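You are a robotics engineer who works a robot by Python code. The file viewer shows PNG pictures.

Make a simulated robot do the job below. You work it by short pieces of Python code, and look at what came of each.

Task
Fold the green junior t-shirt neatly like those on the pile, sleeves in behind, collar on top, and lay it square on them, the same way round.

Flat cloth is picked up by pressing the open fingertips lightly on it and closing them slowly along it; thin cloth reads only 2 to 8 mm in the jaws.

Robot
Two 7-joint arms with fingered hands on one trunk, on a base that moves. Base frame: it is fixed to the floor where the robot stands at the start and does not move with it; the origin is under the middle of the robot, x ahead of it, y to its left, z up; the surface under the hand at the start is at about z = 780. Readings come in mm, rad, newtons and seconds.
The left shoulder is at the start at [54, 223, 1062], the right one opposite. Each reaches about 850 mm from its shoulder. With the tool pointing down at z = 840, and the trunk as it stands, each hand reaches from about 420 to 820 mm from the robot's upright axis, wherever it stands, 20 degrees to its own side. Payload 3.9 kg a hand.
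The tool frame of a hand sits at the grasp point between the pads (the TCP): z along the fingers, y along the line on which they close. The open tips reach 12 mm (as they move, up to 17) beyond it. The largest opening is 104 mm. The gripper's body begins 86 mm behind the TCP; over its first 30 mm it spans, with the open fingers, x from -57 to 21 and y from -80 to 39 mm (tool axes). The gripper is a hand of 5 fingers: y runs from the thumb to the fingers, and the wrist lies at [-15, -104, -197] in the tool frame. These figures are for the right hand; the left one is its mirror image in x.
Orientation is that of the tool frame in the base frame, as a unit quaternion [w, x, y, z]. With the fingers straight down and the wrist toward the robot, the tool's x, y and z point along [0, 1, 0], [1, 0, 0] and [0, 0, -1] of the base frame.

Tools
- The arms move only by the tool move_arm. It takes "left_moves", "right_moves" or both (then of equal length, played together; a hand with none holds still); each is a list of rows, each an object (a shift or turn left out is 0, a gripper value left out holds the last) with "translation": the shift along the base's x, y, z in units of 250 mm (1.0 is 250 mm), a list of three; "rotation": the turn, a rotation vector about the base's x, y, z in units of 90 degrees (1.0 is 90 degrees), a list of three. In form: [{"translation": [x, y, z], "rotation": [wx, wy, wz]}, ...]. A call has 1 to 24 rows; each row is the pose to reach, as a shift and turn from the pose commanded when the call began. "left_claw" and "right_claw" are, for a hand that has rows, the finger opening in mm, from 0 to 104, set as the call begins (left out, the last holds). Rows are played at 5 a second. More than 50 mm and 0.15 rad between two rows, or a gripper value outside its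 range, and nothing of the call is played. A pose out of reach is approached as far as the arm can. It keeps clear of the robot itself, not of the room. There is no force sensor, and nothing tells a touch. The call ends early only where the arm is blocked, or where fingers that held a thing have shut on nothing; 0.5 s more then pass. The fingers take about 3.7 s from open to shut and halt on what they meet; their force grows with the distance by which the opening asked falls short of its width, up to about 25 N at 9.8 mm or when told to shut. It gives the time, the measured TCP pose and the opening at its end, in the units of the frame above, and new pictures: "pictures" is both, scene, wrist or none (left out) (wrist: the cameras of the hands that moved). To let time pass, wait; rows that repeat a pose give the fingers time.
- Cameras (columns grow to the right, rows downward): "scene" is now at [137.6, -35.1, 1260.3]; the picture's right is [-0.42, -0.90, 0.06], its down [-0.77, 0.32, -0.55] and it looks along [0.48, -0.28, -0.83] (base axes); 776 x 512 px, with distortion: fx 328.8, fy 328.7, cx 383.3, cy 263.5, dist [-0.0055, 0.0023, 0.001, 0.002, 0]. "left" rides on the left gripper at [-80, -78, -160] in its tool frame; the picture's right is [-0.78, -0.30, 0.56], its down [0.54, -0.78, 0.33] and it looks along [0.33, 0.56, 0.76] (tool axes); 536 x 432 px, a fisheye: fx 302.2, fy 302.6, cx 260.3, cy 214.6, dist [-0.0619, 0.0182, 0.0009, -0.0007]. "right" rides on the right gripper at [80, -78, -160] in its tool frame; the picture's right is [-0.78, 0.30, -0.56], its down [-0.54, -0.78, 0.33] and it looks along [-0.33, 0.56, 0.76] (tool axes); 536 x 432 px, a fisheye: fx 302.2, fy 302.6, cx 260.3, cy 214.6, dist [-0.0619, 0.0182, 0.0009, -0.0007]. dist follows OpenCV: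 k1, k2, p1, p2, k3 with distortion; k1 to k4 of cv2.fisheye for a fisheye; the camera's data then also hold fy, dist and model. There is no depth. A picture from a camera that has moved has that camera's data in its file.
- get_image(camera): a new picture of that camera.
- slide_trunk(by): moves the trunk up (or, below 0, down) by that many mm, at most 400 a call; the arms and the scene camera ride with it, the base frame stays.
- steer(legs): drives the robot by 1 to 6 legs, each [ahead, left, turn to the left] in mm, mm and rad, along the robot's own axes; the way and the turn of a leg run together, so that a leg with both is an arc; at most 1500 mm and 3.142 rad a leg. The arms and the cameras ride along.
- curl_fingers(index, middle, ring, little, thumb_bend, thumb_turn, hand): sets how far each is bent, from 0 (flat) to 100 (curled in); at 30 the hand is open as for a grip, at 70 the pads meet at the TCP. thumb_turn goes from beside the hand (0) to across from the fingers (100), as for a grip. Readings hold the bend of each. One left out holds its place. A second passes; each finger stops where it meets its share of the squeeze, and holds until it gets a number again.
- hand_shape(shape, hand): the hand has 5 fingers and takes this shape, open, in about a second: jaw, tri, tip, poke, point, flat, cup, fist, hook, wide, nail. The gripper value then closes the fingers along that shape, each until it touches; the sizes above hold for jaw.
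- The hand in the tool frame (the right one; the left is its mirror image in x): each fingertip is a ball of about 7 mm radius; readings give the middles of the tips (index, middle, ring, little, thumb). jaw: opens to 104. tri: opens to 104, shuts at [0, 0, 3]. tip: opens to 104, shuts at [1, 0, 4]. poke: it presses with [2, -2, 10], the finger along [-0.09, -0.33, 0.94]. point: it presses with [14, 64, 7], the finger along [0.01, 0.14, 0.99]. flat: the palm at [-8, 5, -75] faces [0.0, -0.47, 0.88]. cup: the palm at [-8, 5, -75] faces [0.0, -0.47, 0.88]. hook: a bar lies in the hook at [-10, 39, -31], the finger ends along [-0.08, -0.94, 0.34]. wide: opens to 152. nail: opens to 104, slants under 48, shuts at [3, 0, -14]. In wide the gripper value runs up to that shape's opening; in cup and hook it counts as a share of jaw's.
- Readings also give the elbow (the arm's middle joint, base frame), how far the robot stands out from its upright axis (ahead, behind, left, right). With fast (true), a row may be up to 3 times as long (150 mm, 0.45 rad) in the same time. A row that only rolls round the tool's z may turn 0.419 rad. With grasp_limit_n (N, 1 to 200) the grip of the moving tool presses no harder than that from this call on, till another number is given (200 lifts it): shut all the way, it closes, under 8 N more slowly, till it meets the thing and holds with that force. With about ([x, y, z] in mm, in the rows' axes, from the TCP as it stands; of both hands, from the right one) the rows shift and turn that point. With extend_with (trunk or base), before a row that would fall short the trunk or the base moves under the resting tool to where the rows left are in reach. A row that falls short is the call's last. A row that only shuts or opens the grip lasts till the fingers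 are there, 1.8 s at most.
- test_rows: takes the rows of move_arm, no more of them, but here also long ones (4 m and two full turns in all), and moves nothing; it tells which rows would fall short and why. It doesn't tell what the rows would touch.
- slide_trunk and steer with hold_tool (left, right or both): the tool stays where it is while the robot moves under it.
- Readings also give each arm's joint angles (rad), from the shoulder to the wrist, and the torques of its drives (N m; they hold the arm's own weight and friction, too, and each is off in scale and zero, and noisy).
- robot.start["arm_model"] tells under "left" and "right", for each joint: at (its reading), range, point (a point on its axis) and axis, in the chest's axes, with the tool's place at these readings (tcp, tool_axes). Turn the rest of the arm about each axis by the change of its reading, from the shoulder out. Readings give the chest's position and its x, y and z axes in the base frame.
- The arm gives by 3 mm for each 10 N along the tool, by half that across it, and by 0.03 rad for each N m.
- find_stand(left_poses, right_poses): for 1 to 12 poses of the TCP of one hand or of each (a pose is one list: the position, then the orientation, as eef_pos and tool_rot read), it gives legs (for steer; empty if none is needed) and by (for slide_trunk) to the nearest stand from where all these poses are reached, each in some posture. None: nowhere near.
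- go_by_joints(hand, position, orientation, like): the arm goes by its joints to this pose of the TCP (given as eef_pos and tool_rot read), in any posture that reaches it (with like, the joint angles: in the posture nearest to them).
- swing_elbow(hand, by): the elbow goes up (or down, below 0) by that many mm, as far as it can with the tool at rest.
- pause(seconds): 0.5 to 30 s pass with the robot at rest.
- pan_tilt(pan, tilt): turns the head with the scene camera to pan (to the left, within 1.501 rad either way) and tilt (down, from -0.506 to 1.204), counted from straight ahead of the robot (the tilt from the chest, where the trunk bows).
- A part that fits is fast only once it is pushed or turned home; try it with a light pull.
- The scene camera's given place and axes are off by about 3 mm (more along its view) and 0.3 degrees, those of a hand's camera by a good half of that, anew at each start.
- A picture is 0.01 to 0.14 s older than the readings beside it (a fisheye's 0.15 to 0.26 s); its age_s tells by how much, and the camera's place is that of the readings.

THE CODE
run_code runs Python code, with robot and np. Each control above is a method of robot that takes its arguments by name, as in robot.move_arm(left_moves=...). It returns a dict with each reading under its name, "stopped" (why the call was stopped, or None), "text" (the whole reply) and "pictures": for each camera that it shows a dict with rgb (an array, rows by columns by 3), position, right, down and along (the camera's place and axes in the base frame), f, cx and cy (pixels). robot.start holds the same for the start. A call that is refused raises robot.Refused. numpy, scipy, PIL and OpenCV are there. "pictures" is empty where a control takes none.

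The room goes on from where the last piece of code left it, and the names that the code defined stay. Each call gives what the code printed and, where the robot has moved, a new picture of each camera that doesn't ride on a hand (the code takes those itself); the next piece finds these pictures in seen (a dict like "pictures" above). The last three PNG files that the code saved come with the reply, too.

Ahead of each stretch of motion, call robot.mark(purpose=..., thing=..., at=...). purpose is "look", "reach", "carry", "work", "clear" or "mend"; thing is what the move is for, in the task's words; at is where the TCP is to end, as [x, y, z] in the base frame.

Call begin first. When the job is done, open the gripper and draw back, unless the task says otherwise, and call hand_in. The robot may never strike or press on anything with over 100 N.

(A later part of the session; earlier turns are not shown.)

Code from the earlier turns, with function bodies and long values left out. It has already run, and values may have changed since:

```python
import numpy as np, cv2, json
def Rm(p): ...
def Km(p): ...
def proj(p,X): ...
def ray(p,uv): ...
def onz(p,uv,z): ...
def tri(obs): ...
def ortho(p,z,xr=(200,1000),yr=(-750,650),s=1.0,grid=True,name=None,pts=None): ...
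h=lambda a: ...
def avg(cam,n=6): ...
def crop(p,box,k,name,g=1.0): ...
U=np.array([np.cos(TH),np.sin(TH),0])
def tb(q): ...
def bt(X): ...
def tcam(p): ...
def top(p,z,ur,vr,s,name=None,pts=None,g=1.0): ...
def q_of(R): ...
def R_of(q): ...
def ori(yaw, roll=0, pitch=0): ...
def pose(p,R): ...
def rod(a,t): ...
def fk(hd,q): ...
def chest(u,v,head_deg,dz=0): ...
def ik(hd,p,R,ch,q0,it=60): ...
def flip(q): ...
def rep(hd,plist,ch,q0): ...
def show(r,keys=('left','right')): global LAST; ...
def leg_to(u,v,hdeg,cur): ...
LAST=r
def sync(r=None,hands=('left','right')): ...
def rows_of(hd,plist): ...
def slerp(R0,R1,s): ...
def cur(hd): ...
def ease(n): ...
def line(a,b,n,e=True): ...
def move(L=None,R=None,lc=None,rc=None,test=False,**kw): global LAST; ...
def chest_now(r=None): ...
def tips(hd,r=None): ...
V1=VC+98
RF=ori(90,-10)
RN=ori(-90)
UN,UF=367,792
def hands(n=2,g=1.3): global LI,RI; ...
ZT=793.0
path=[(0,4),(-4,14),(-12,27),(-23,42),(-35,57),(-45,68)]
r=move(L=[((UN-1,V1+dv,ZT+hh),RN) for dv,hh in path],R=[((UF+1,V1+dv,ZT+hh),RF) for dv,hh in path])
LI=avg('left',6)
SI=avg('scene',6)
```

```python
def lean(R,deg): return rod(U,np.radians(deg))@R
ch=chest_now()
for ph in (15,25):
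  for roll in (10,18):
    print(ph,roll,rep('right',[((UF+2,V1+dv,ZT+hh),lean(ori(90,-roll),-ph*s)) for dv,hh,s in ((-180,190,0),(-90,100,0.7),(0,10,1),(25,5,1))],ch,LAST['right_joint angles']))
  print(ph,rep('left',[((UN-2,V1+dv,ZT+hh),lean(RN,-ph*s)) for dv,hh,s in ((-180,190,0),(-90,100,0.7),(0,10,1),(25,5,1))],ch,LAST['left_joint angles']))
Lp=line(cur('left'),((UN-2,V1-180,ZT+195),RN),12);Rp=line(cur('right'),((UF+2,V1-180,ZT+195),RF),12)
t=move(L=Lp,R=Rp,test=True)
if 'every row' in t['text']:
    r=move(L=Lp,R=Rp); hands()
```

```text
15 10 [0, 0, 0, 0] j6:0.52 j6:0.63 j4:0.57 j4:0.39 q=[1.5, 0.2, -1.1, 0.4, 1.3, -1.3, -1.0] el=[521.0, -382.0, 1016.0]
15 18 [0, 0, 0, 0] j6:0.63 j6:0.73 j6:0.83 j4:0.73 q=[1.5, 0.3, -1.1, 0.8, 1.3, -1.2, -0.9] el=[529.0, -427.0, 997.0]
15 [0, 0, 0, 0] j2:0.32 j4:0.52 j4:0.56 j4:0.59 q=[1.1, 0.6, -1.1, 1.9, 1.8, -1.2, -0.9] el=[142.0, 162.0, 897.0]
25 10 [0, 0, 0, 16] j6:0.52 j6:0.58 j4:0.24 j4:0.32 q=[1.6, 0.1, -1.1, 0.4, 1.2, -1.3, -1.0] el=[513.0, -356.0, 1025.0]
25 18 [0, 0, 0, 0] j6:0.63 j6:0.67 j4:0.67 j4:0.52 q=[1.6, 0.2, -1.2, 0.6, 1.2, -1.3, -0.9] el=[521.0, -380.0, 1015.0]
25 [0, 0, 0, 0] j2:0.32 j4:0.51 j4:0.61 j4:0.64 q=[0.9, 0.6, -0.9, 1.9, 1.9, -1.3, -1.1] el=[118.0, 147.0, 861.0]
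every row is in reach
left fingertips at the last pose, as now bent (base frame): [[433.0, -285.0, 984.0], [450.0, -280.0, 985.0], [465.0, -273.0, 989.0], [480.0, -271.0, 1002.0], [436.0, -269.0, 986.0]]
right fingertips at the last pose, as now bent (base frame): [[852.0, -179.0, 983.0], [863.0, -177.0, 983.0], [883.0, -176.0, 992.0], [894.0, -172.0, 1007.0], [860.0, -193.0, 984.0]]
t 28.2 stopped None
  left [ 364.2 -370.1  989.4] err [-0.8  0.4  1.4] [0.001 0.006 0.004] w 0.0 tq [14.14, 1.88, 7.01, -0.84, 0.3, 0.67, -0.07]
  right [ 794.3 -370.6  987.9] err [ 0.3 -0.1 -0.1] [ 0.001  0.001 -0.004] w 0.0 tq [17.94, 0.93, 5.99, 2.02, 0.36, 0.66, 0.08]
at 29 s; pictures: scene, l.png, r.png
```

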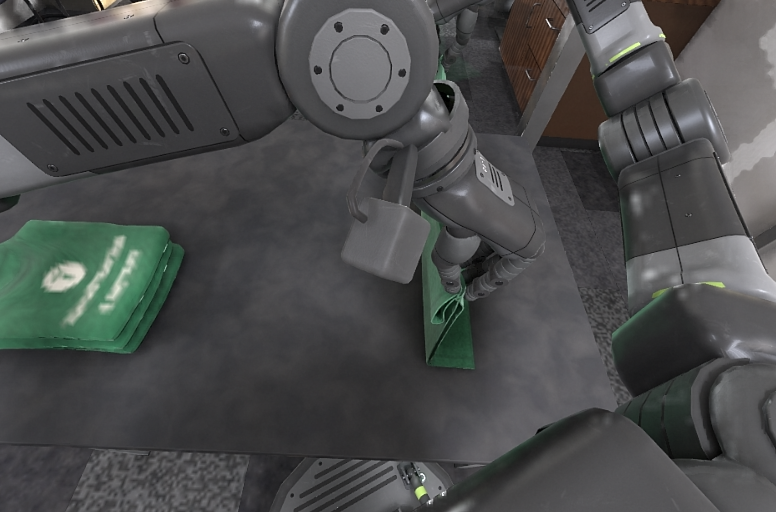

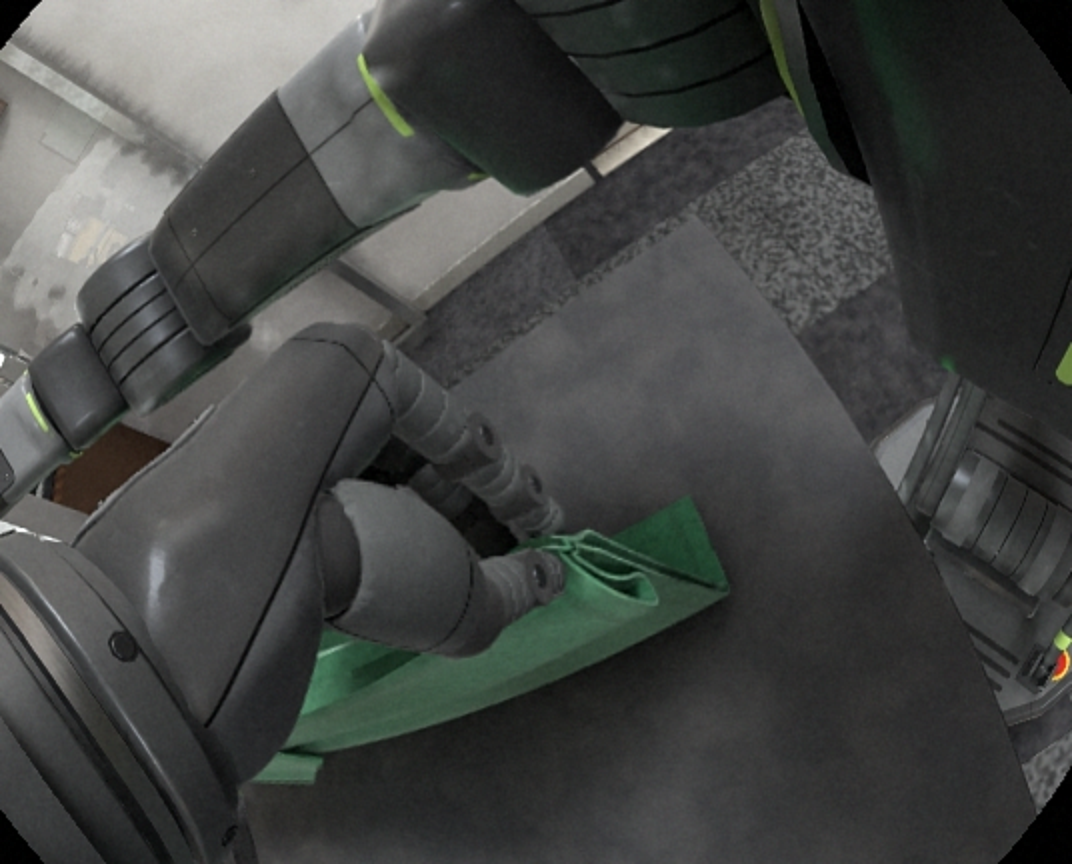

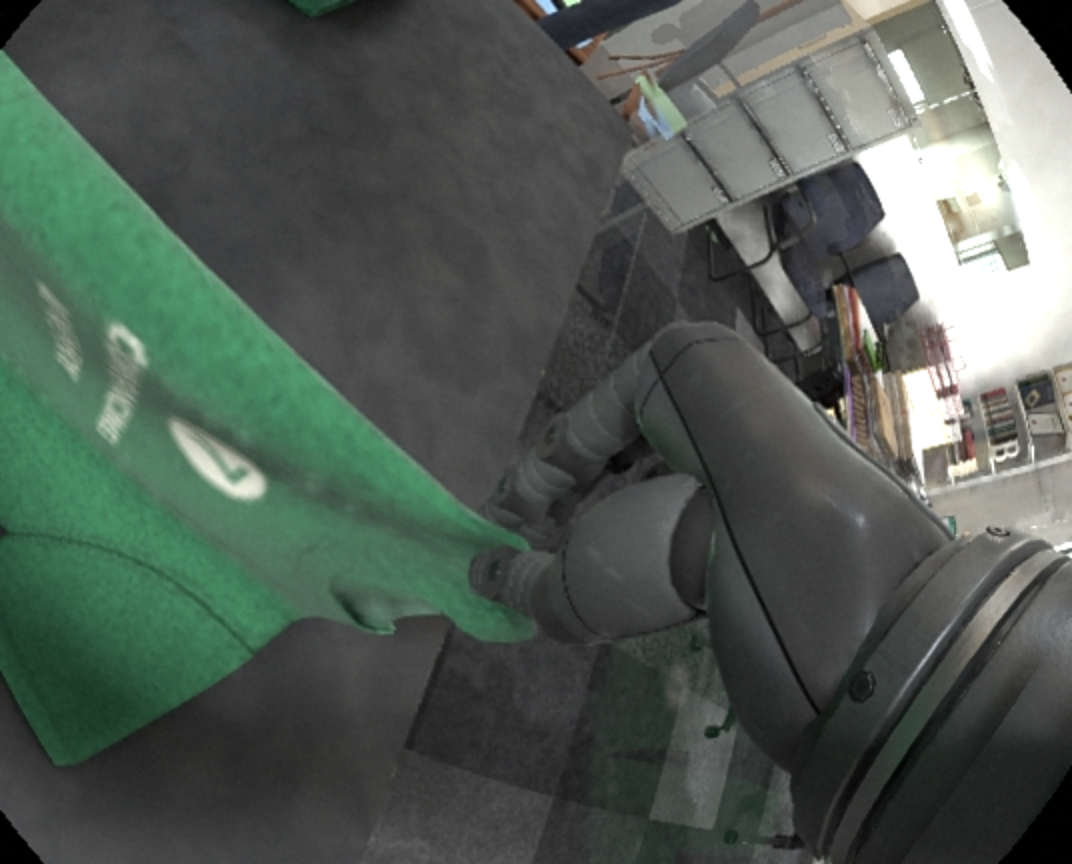

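```python
LI=avg('left',6); SI=avg('scene',6)
crop(LI,(100,240,380,410),5,'c.png',1.7)
crop(SI,(390,190,520,380),6,'d.png',1.6)
print(bt(onz(SI,[(427,365),(474,369)],781)).round(), bt(onz(LI,[(364,296),(345,249),(150,377)],781)).round())
print(proj(LI,tb([(727,-360,z) for z in (780,800,820,840)])).round(), proj(LI,tb([(630,-360,z) for z in (780,820,860,880)])).round())
```

```text
[[ 345. -371.  781.]
 [ 343. -440.  781.]] [[ 353. -368.  781.]
 [ 349. -437.  781.]
 [ 794. -382.  781.]]
[[173. 382.]
 [164. 382.]
 [156. 382.]
 [146. 382.]] [[208. 371.]
 [190. 372.]
 [171. 372.]
 [160. 372.]]
at 30 s; pictures: c.png, d.png
```

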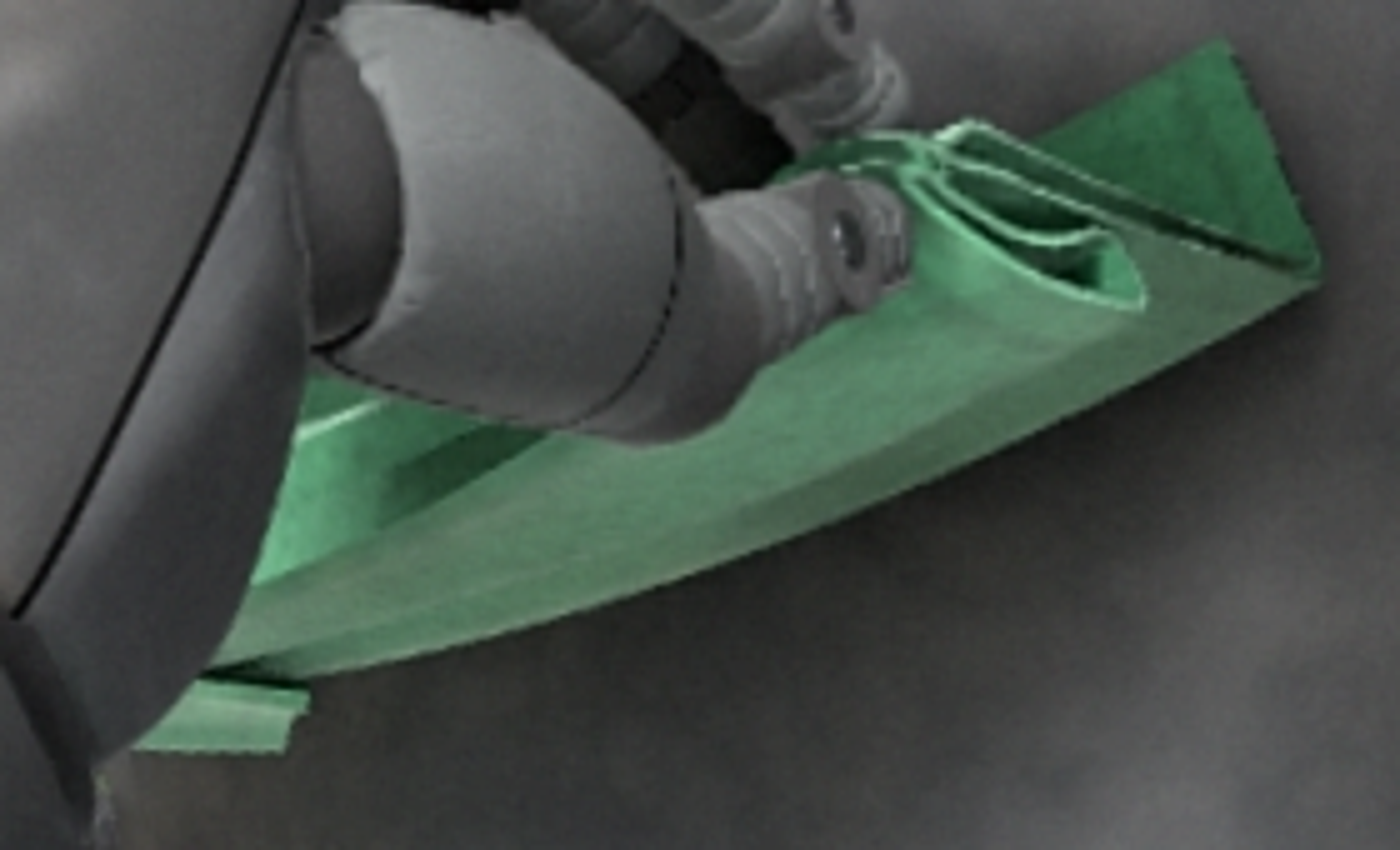

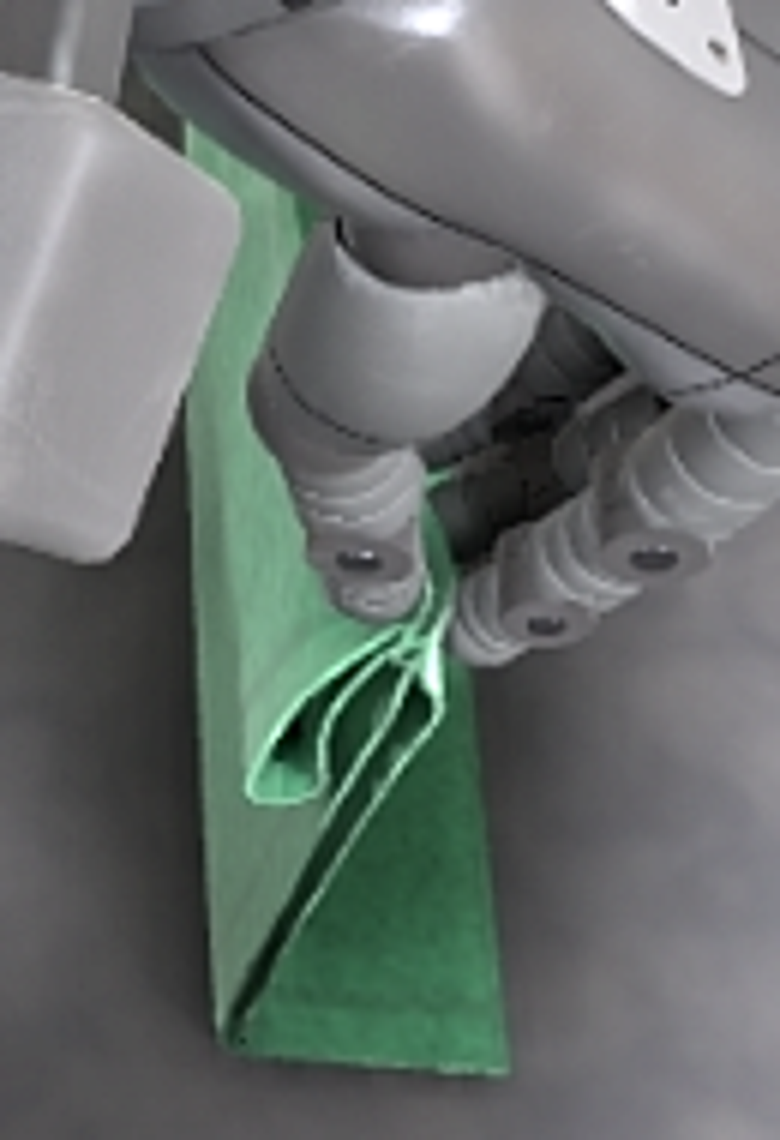

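```python
robot.mark(purpose='work',thing='green junior t-shirt: lay the left side down with the sleeve under',at=tb((UN,-160,ZT+8)).tolist())
n=16; ss=ease(n); Lp=[];Rp=[]
for s in ss:
    v=-370.5+(-190+370.5)*s; hh=195+(32-195)*s-6*np.sin(np.pi*s)
    k=min(1,s*1.3)
    Lp.append(((UN-2,v,ZT+hh),lean(RN,-18*k))); Rp.append(((UF+2,v,ZT+hh),lean(ori(90,-10-5*k),-18*k)))
t=move(L=Lp+[((UN-2,-150,ZT+6),Lp[-1][1])],R=Rp+[((UF+2,-150,ZT+6),Rp[-1][1])],test=True)
if 'every row' in t['text']:
    r=move(L=Lp,R=Rp); print(bt(r['left_elbow']),r['right_joint angles']); hands()
```

```text
every row is in reach
left fingertips at the last pose, as now bent (base frame): [[383.0, -72.0, 797.0], [401.0, -66.0, 797.0], [415.0, -58.0, 800.0], [429.0, -52.0, 813.0], [387.0, -55.0, 794.0]]
right fingertips at the last pose, as now bent (base frame): [[803.0, 34.0, 793.0], [814.0, 37.0, 794.0], [832.0, 40.0, 805.0], [842.0, 49.0, 820.0], [811.0, 21.0, 799.0]]
t 33.9 stopped None
  left [ 363.4 -189.9  825.6] err [-1.6  0.1  0.6] [0.003 0.003 0.002] w 0.0 tq [13.94, 0.19, 6.13, 2.19, 0.73, 0.64, -0.06]
  right [ 793.7 -189.8  825.3] err [-0.3  0.2  0.3] [ 0.003 -0.006 -0.005] w 0.0 tq [21.68, 1.46, 5.64, 2.38, 0.06, 0.53, 0.07]
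[161.91587216 181.22155044 957.        ] [1.534, 0.38, -1.124, 0.78, 1.257, -1.299, -0.883]
at 34 s; pictures: scene, l.png, r.png
```

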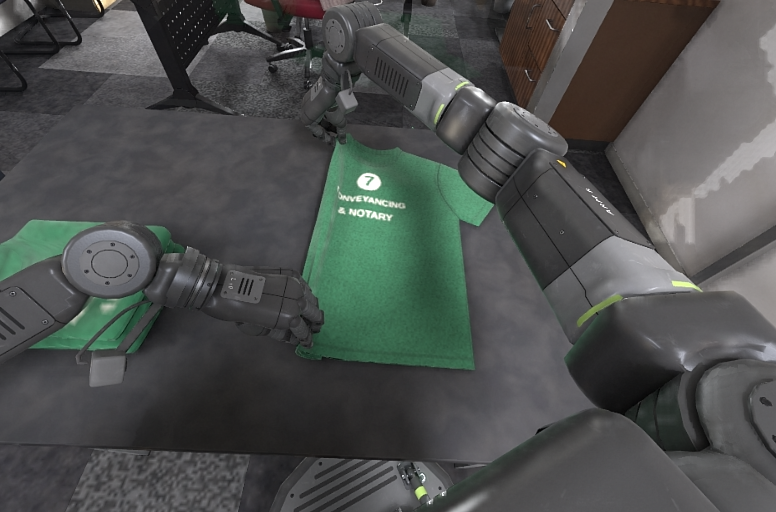

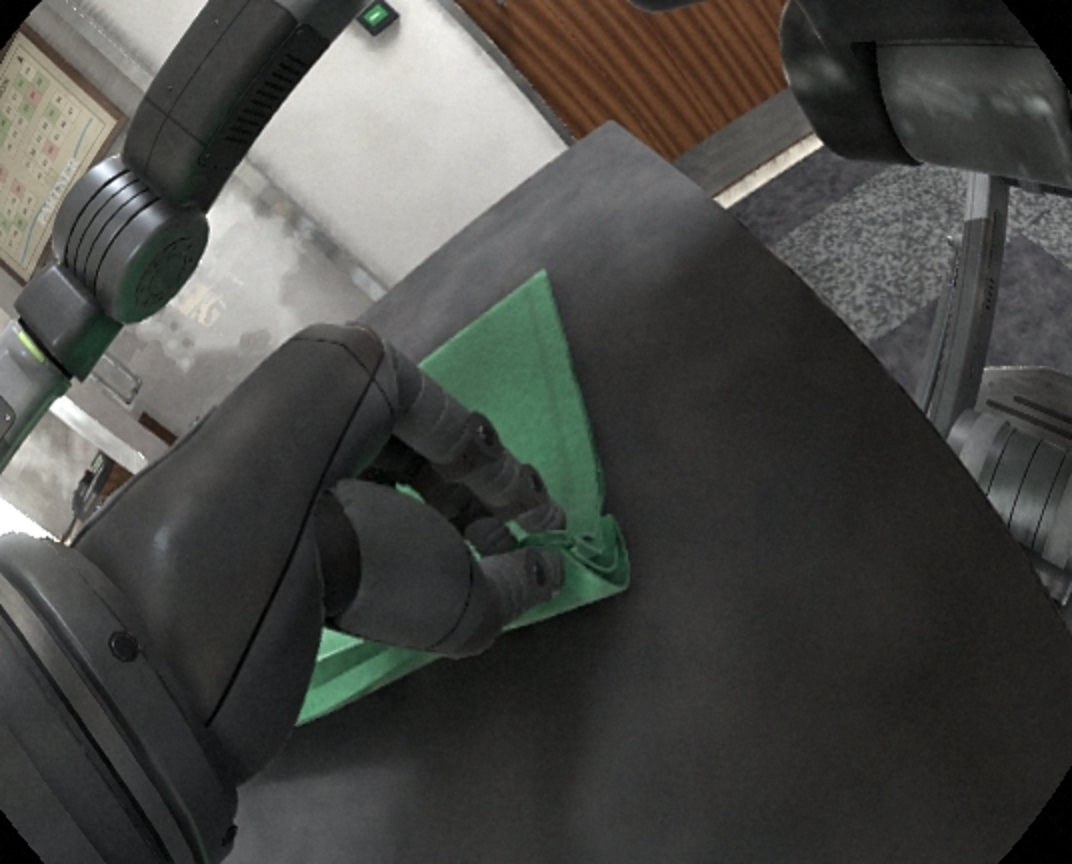

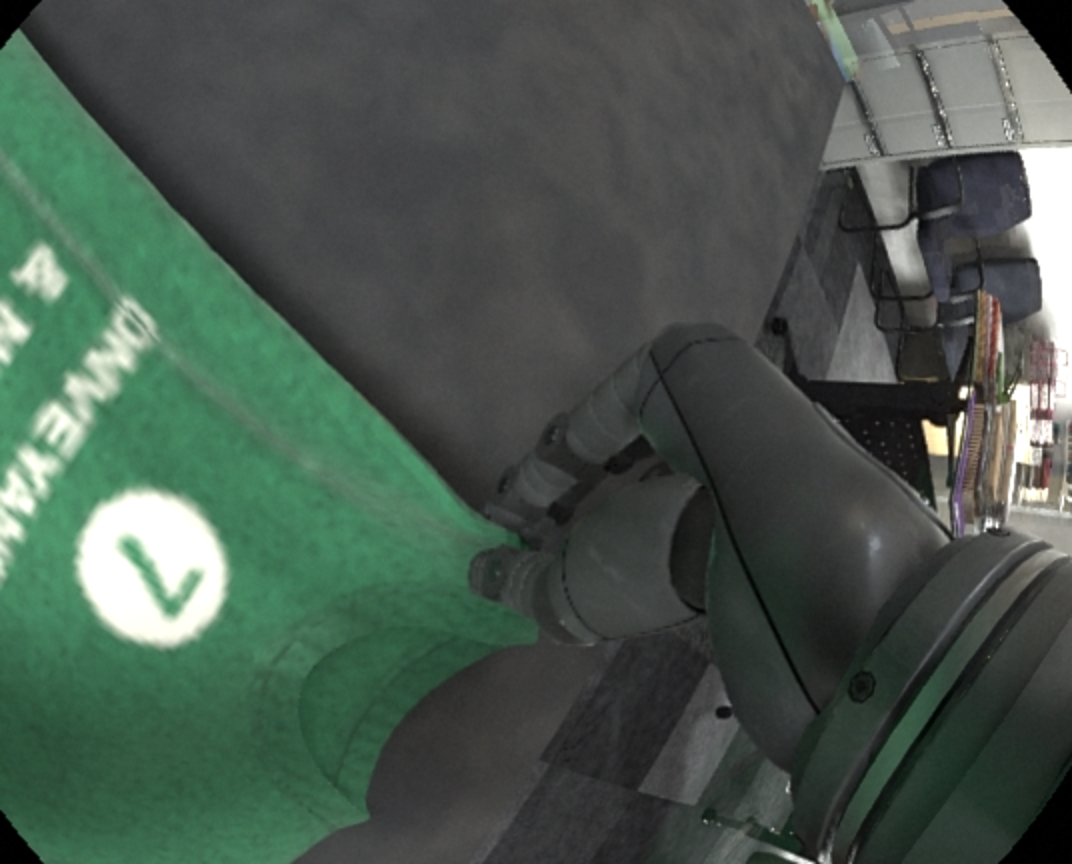

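```python
crop(LI,(240,230,350,320),10,'c.png',1.7)
RLl,RRl=Lp[-1][1],Rp[-1][1]
path=[(-182,26),(-172,19),(-163,13),(-157,10),(-155,9)]
r=move(L=[((UN-2,v,ZT+hh),RLl) for v,hh in path],R=[((UF+2,v,ZT+hh),RRl) for v,hh in path])
LI=avg('left',4);RI=avg('right',3)
crop(LI,(240,230,350,320),10,'d.png',1.7);crop(RI,(0,0,536,432),2,'r.png',1.3)
```

```text
t 36.0 stopped None
  left [ 363.8 -154.5  803.1] err [-1.2  0.5  1.1] [0.003 0.003 0.002] w 0.0 tq [14.25, 1.38, 5.93, 2.61, 0.83, 0.38, -0.09]
  right [ 794.1 -155.   802.1] err [ 0.1 -0.   0.1] [ 0.001 -0.006 -0.005] w 0.0 tq [21.77, 0.92, 4.83, 2.83, 0.11, 0.52, 0.04]
at 36 s; pictures: scene, c.png, d.png, r.png
```

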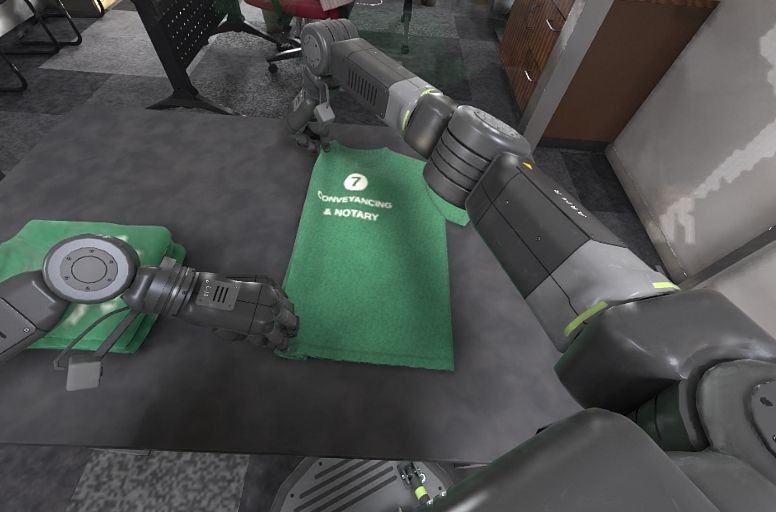

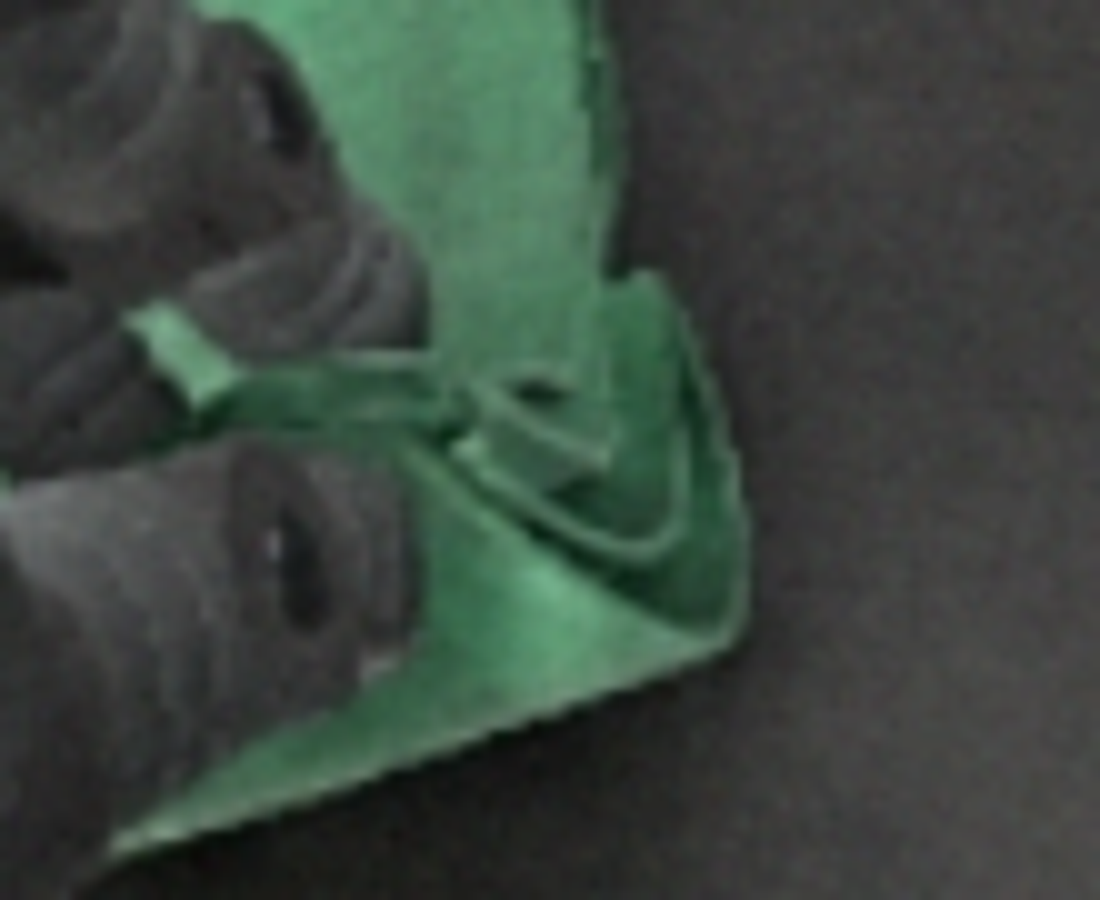

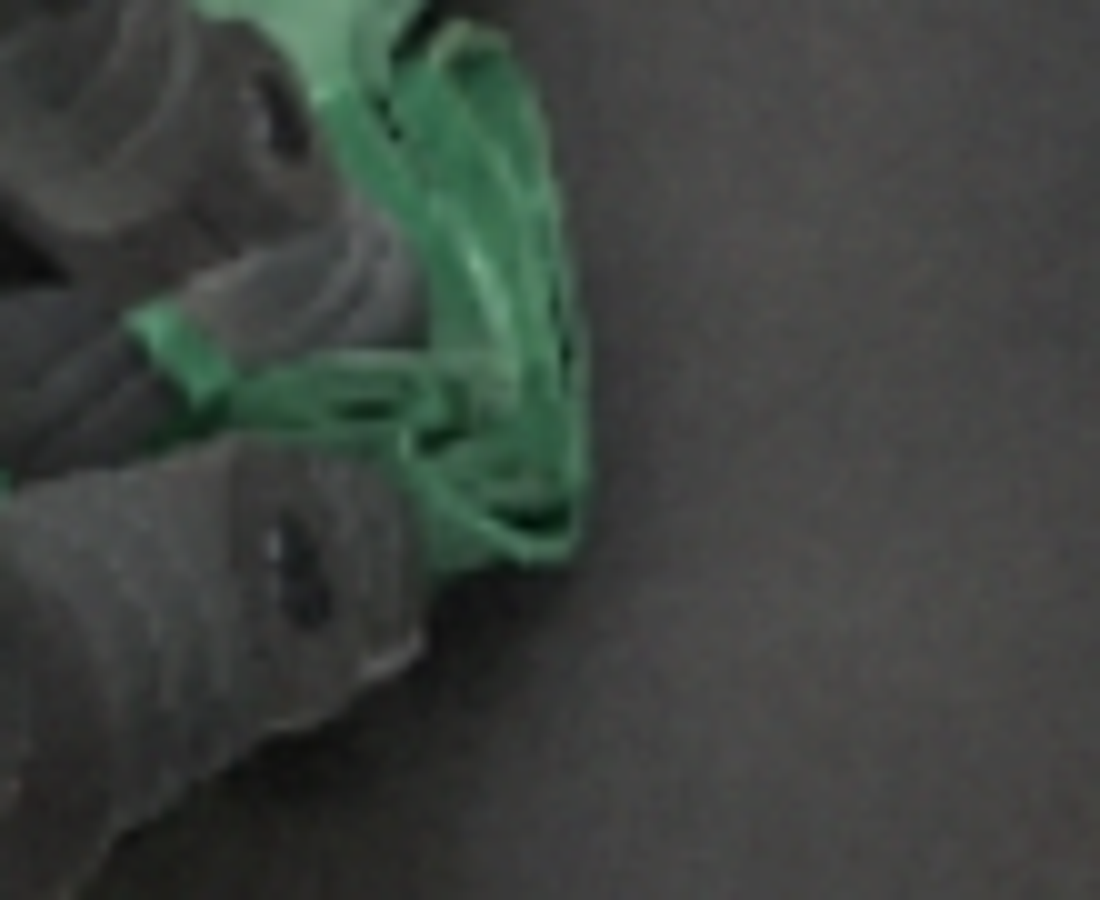

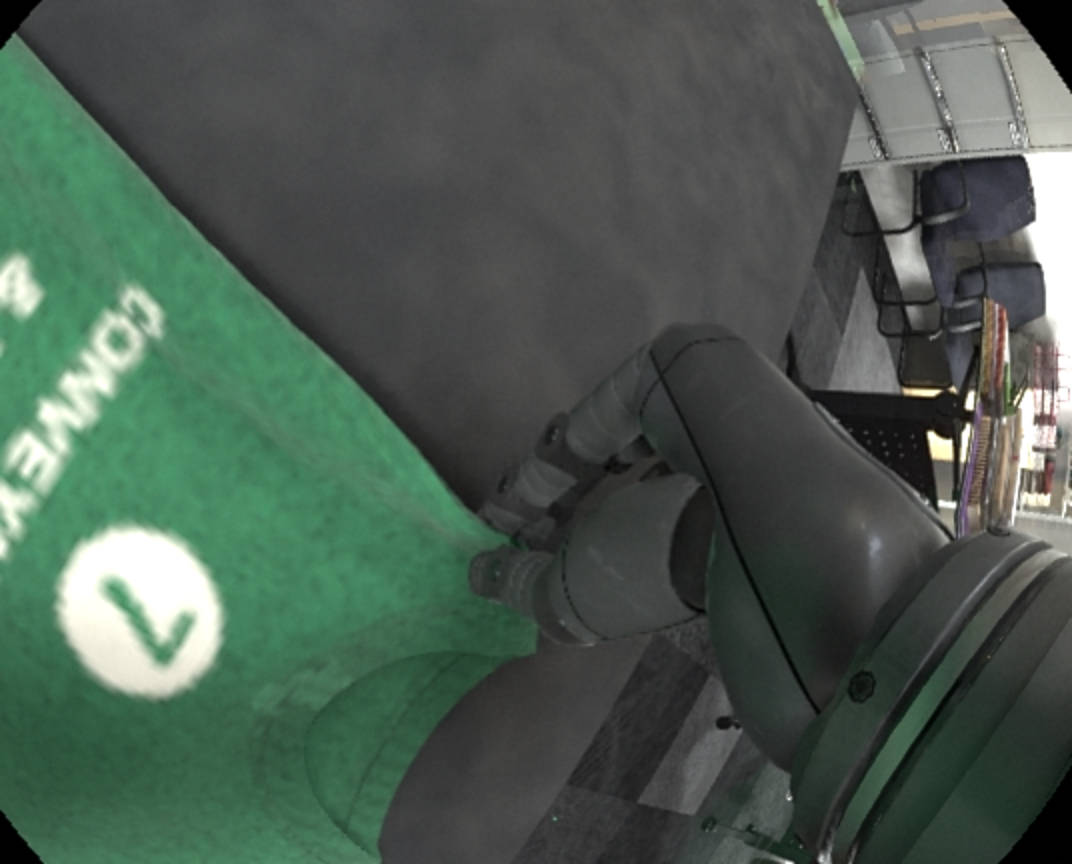

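```python
robot.mark(purpose='clear',thing='green junior t-shirt',at=tb((UN,-138,ZT+50)).tolist())
path=[(-154,9),(-152,10),(-149,11.5),(-146,13.5),(-143,17),(-140,23),(-139,33),(-140,46),(-146,60)]
r=move(L=[((UN-2,v,ZT+hh),RLl) for v,hh in path],R=[((UF+2,v,ZT+hh),RRl) for v,hh in path],lc=50,rc=50)
SI=avg('scene',3); top(SI,784,(280,900),(-600,-50),1.8,'a.png',g=1.2)
hands()
```

```text
t 38.3 stopped None
  left [ 363.4 -145.4  854.2] err [-1.6  0.6  1.2] [0.003 0.003 0.002] w 50.0 tq [14.01, 0.62, 6.45, 1.78, 0.83, 0.52, -0.07]
  right [ 793.5 -145.8  853.2] err [-0.5  0.2  0.2] [ 0.004 -0.004 -0.005] w 50.0 tq [22.85, 0.02, 4.49, 2.38, 0.22, 0.44, 0.07]
at 38 s; pictures: scene, a.png, l.png, r.png
```

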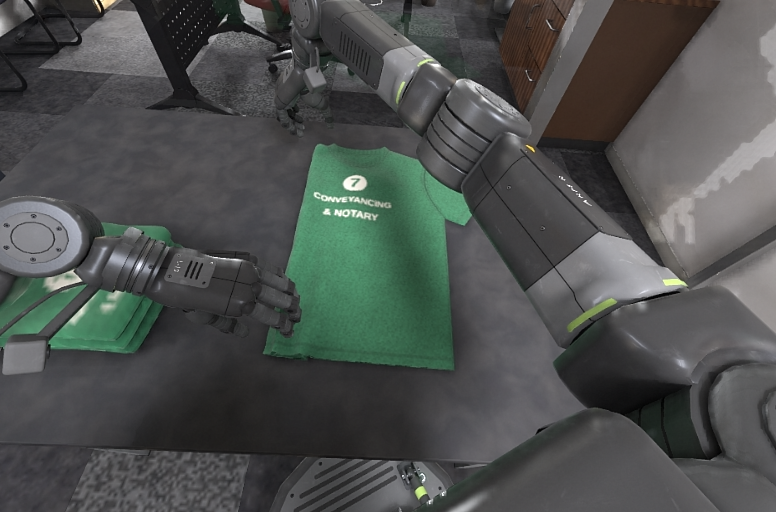

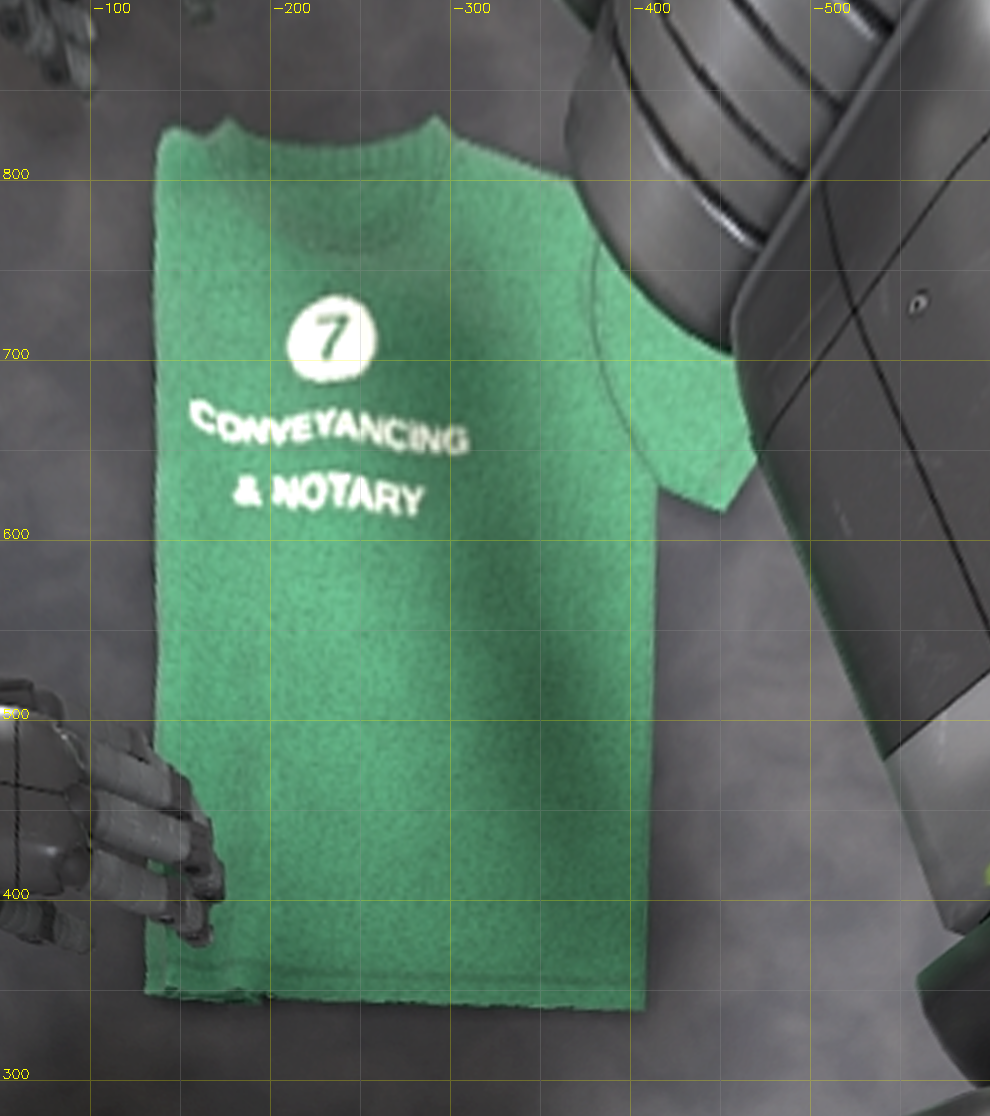

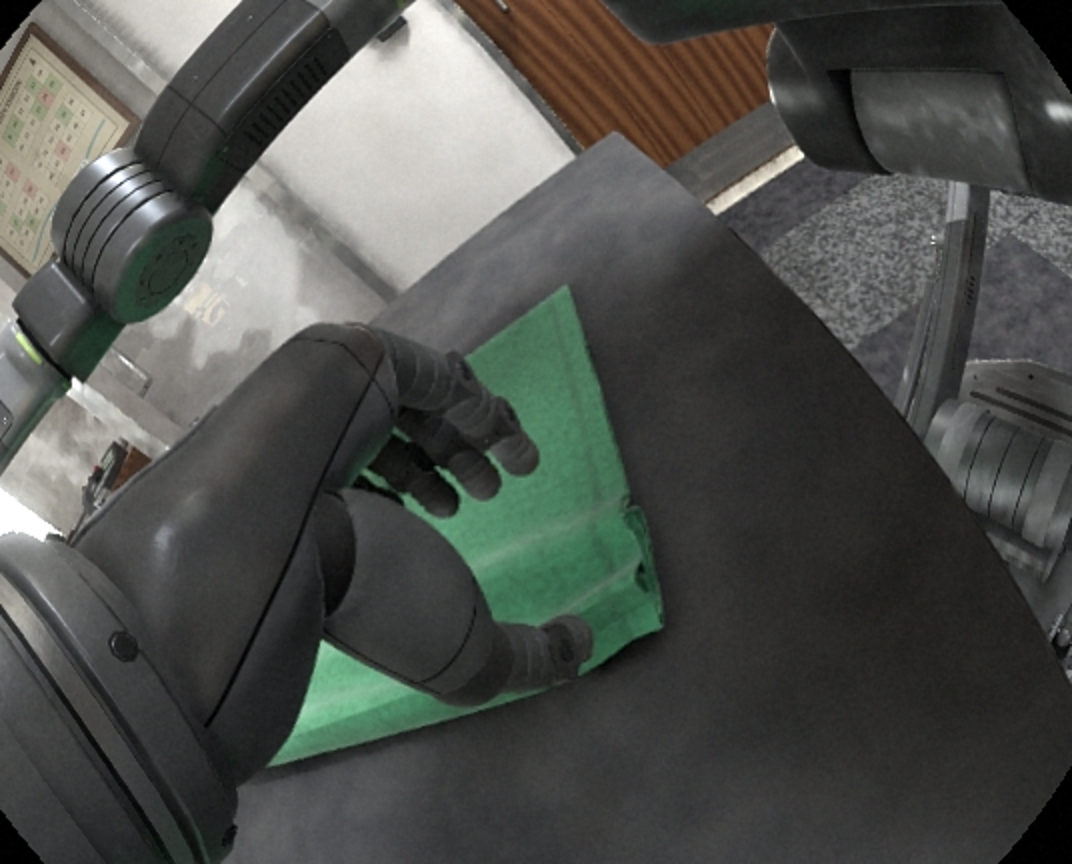

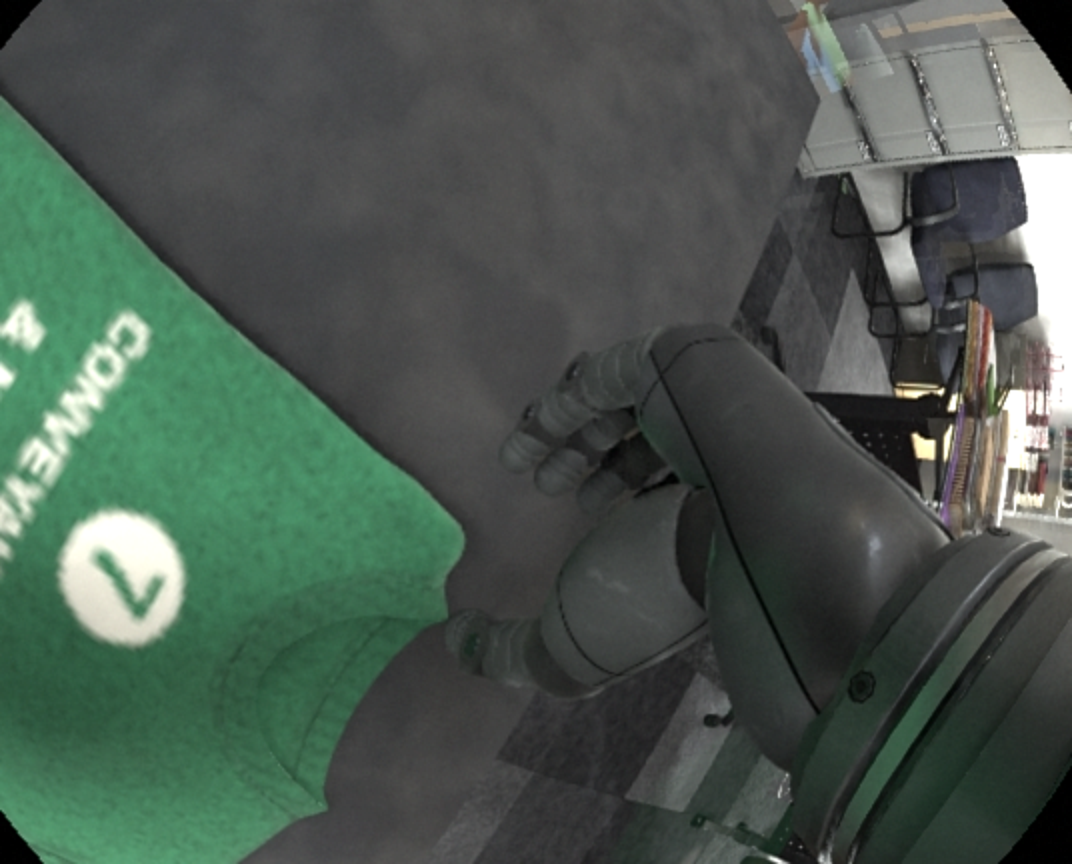

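```python
def bez(a,b,c1,c2,n):
    out=[]
    for s in ease(n):
        p=(1-s)**3*np.array(a[0],float)+3*(1-s)**2*s*np.array(c1,float)+3*(1-s)*s*s*np.array(c2,float)+s**3*np.array(b[0],float)
        out.append((p,slerp(a[1],b[1],min(1,s*1.15))))
    return out
UN2,UF2,VN2,VF2=364,785,-327,-332
RF2=ori(90,-8)
robot.mark(purpose='reach',thing='green junior t-shirt, right fold line',at=tb((UF2,VF2,ZT)).tolist())
r=move(L=bez(cur('left'),((UN2,VN2,802),RN),(365,-210,865),(UN2,VN2,865),11),R=bez(cur('right'),((UF2,VF2,803),RF2),(792,-210,865),(UF2,VF2,865),11))
hands()
top(RI,782,(620,880),(-460,-80),3,'r.png',pts=tips('right'),g=1.4)
top(LI,782,(300,480),(-490,-70),3,'l.png',pts=tips('left'),g=1.4);
```

```text
t 41.5 stopped None
  left [ 363.1 -326.9  802.8] err [-0.9  0.1  0.8] [ 0.002 -0.    -0.001] w 50.0 tq [14.23, -0.31, 6.73, 1.97, 0.3, 0.66, -0.16]
  right [ 784.2 -332.   803.4] err [-0.8 -0.   0.4] [ 0.004 -0.002 -0.004] w 50.0 tq [17.64, 4.25, 6.72, 2.83, 0.46, 0.55, 0.16]
at 42 s; pictures: scene, r.png, l.png
```

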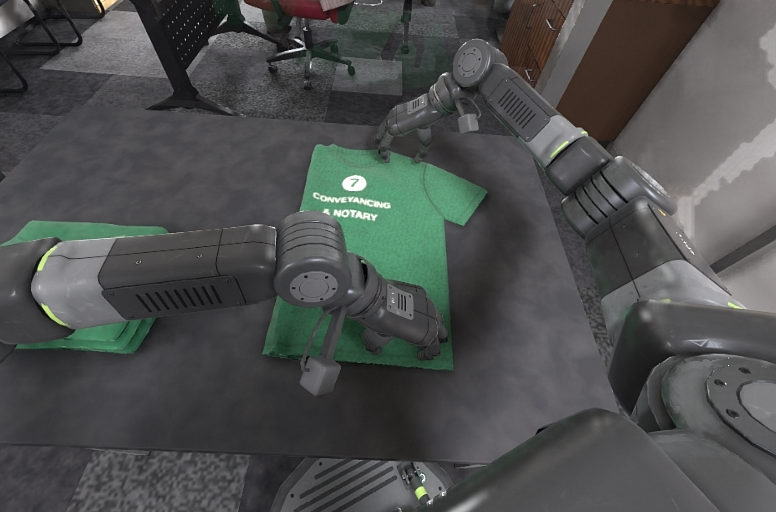

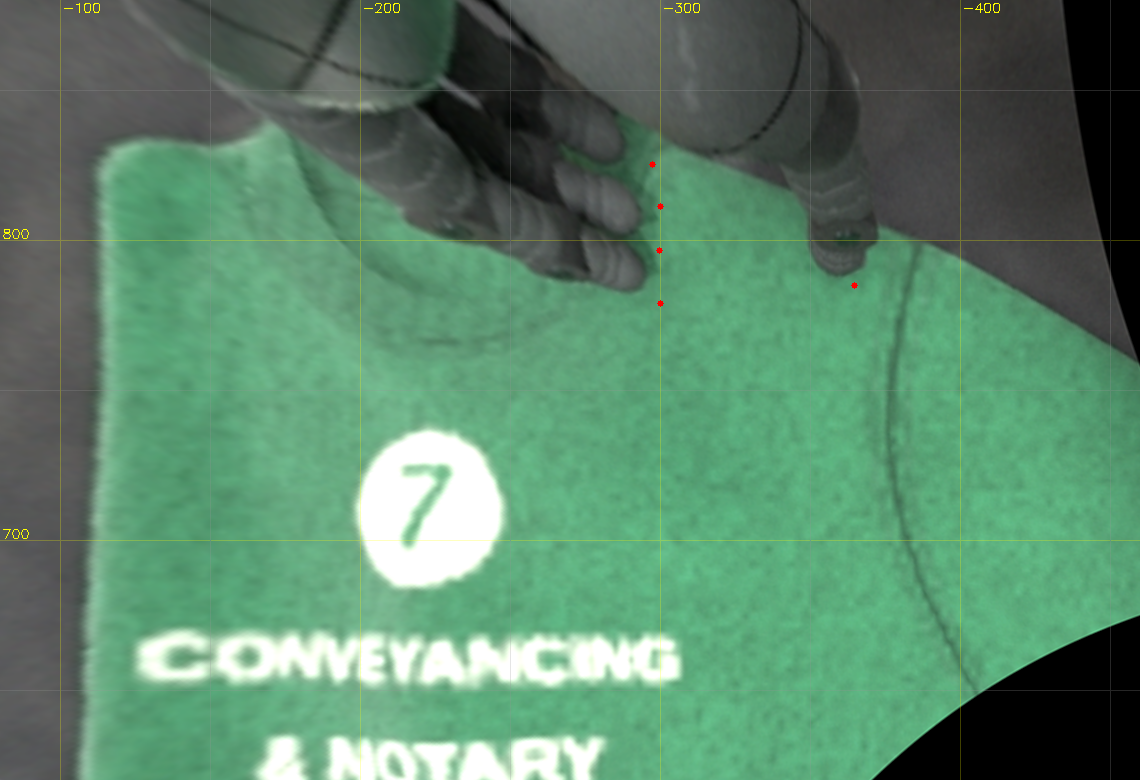

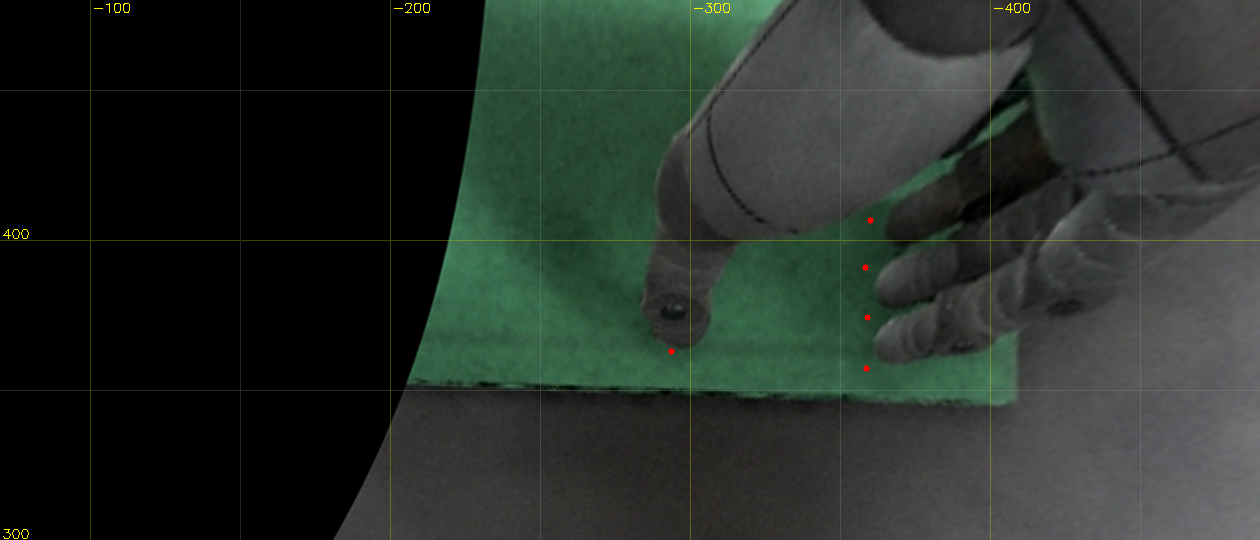

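```python
UN2=365;VF2=-330.5
r=move(L=line(cur('left'),((UN2,VN2,788.5),RN),4),R=line(cur('right'),((UF2,VF2,789.3),RF2),4))
robot.mark(purpose='work',thing='green junior t-shirt: pinch the right fold line',at=tb((UF2,VF2+22,790)).tolist())
dv=np.linspace(0,22,10)[1:]
r=move(L=[((UN2,VN2+d,788.5),RN) for d in dv],R=[((UF2,VF2+d,789.3),RF2) for d in dv],lc=0,rc=0)
print(r['left_fingertips'],r['right_fingertips'])
hands()
```

```text
t 42.7 stopped None
  left [ 363.4 -326.9  793.4] err [-1.6  0.1  4.9] [-0.002 -0.004 -0.002] w 50.0 tq [12.78, -0.94, 4.13, 0.4, -0.11, 0.1, -0.26]
  right [ 784.4 -329.5  792.8] err [-0.6  1.   3.5] [ 0.008 -0.004 -0.003] w 50.0 tq [14.15, 3.6, 5.31, 1.79, 0.26, 0.13, 0.02]
t 45.1 stopped None
  left [ 364.3 -306.4  794.3] err [-0.7 -1.4  5.8] [-0.004 -0.004 -0.001] w 0.0 tq [13.22, 0.11, 3.12, 1.25, -0.22, -0.58, -0.15]
  right [ 784.6 -308.   793.2] err [-0.4  0.5  3.9] [ 0.006 -0.004 -0.005] w 0.0 tq [14.53, 3.44, 4.63, 1.79, 0.01, 0.25, 0.05]
[[-6.8, 6.0, 4.8], [11.4, 3.6, 5.1], [27.9, 0.5, 0.1], [41.8, 2.0, -11.8], [1.0, -12.6, 3.3]] [[6.0, 3.8, 4.6], [-11.2, 1.9, 5.2], [-26.8, -0.2, 0.9], [-43.1, 2.2, -11.7], [-0.7, -13.8, 4.6]]
at 46 s; pictures: scene, l.png, r.png
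```

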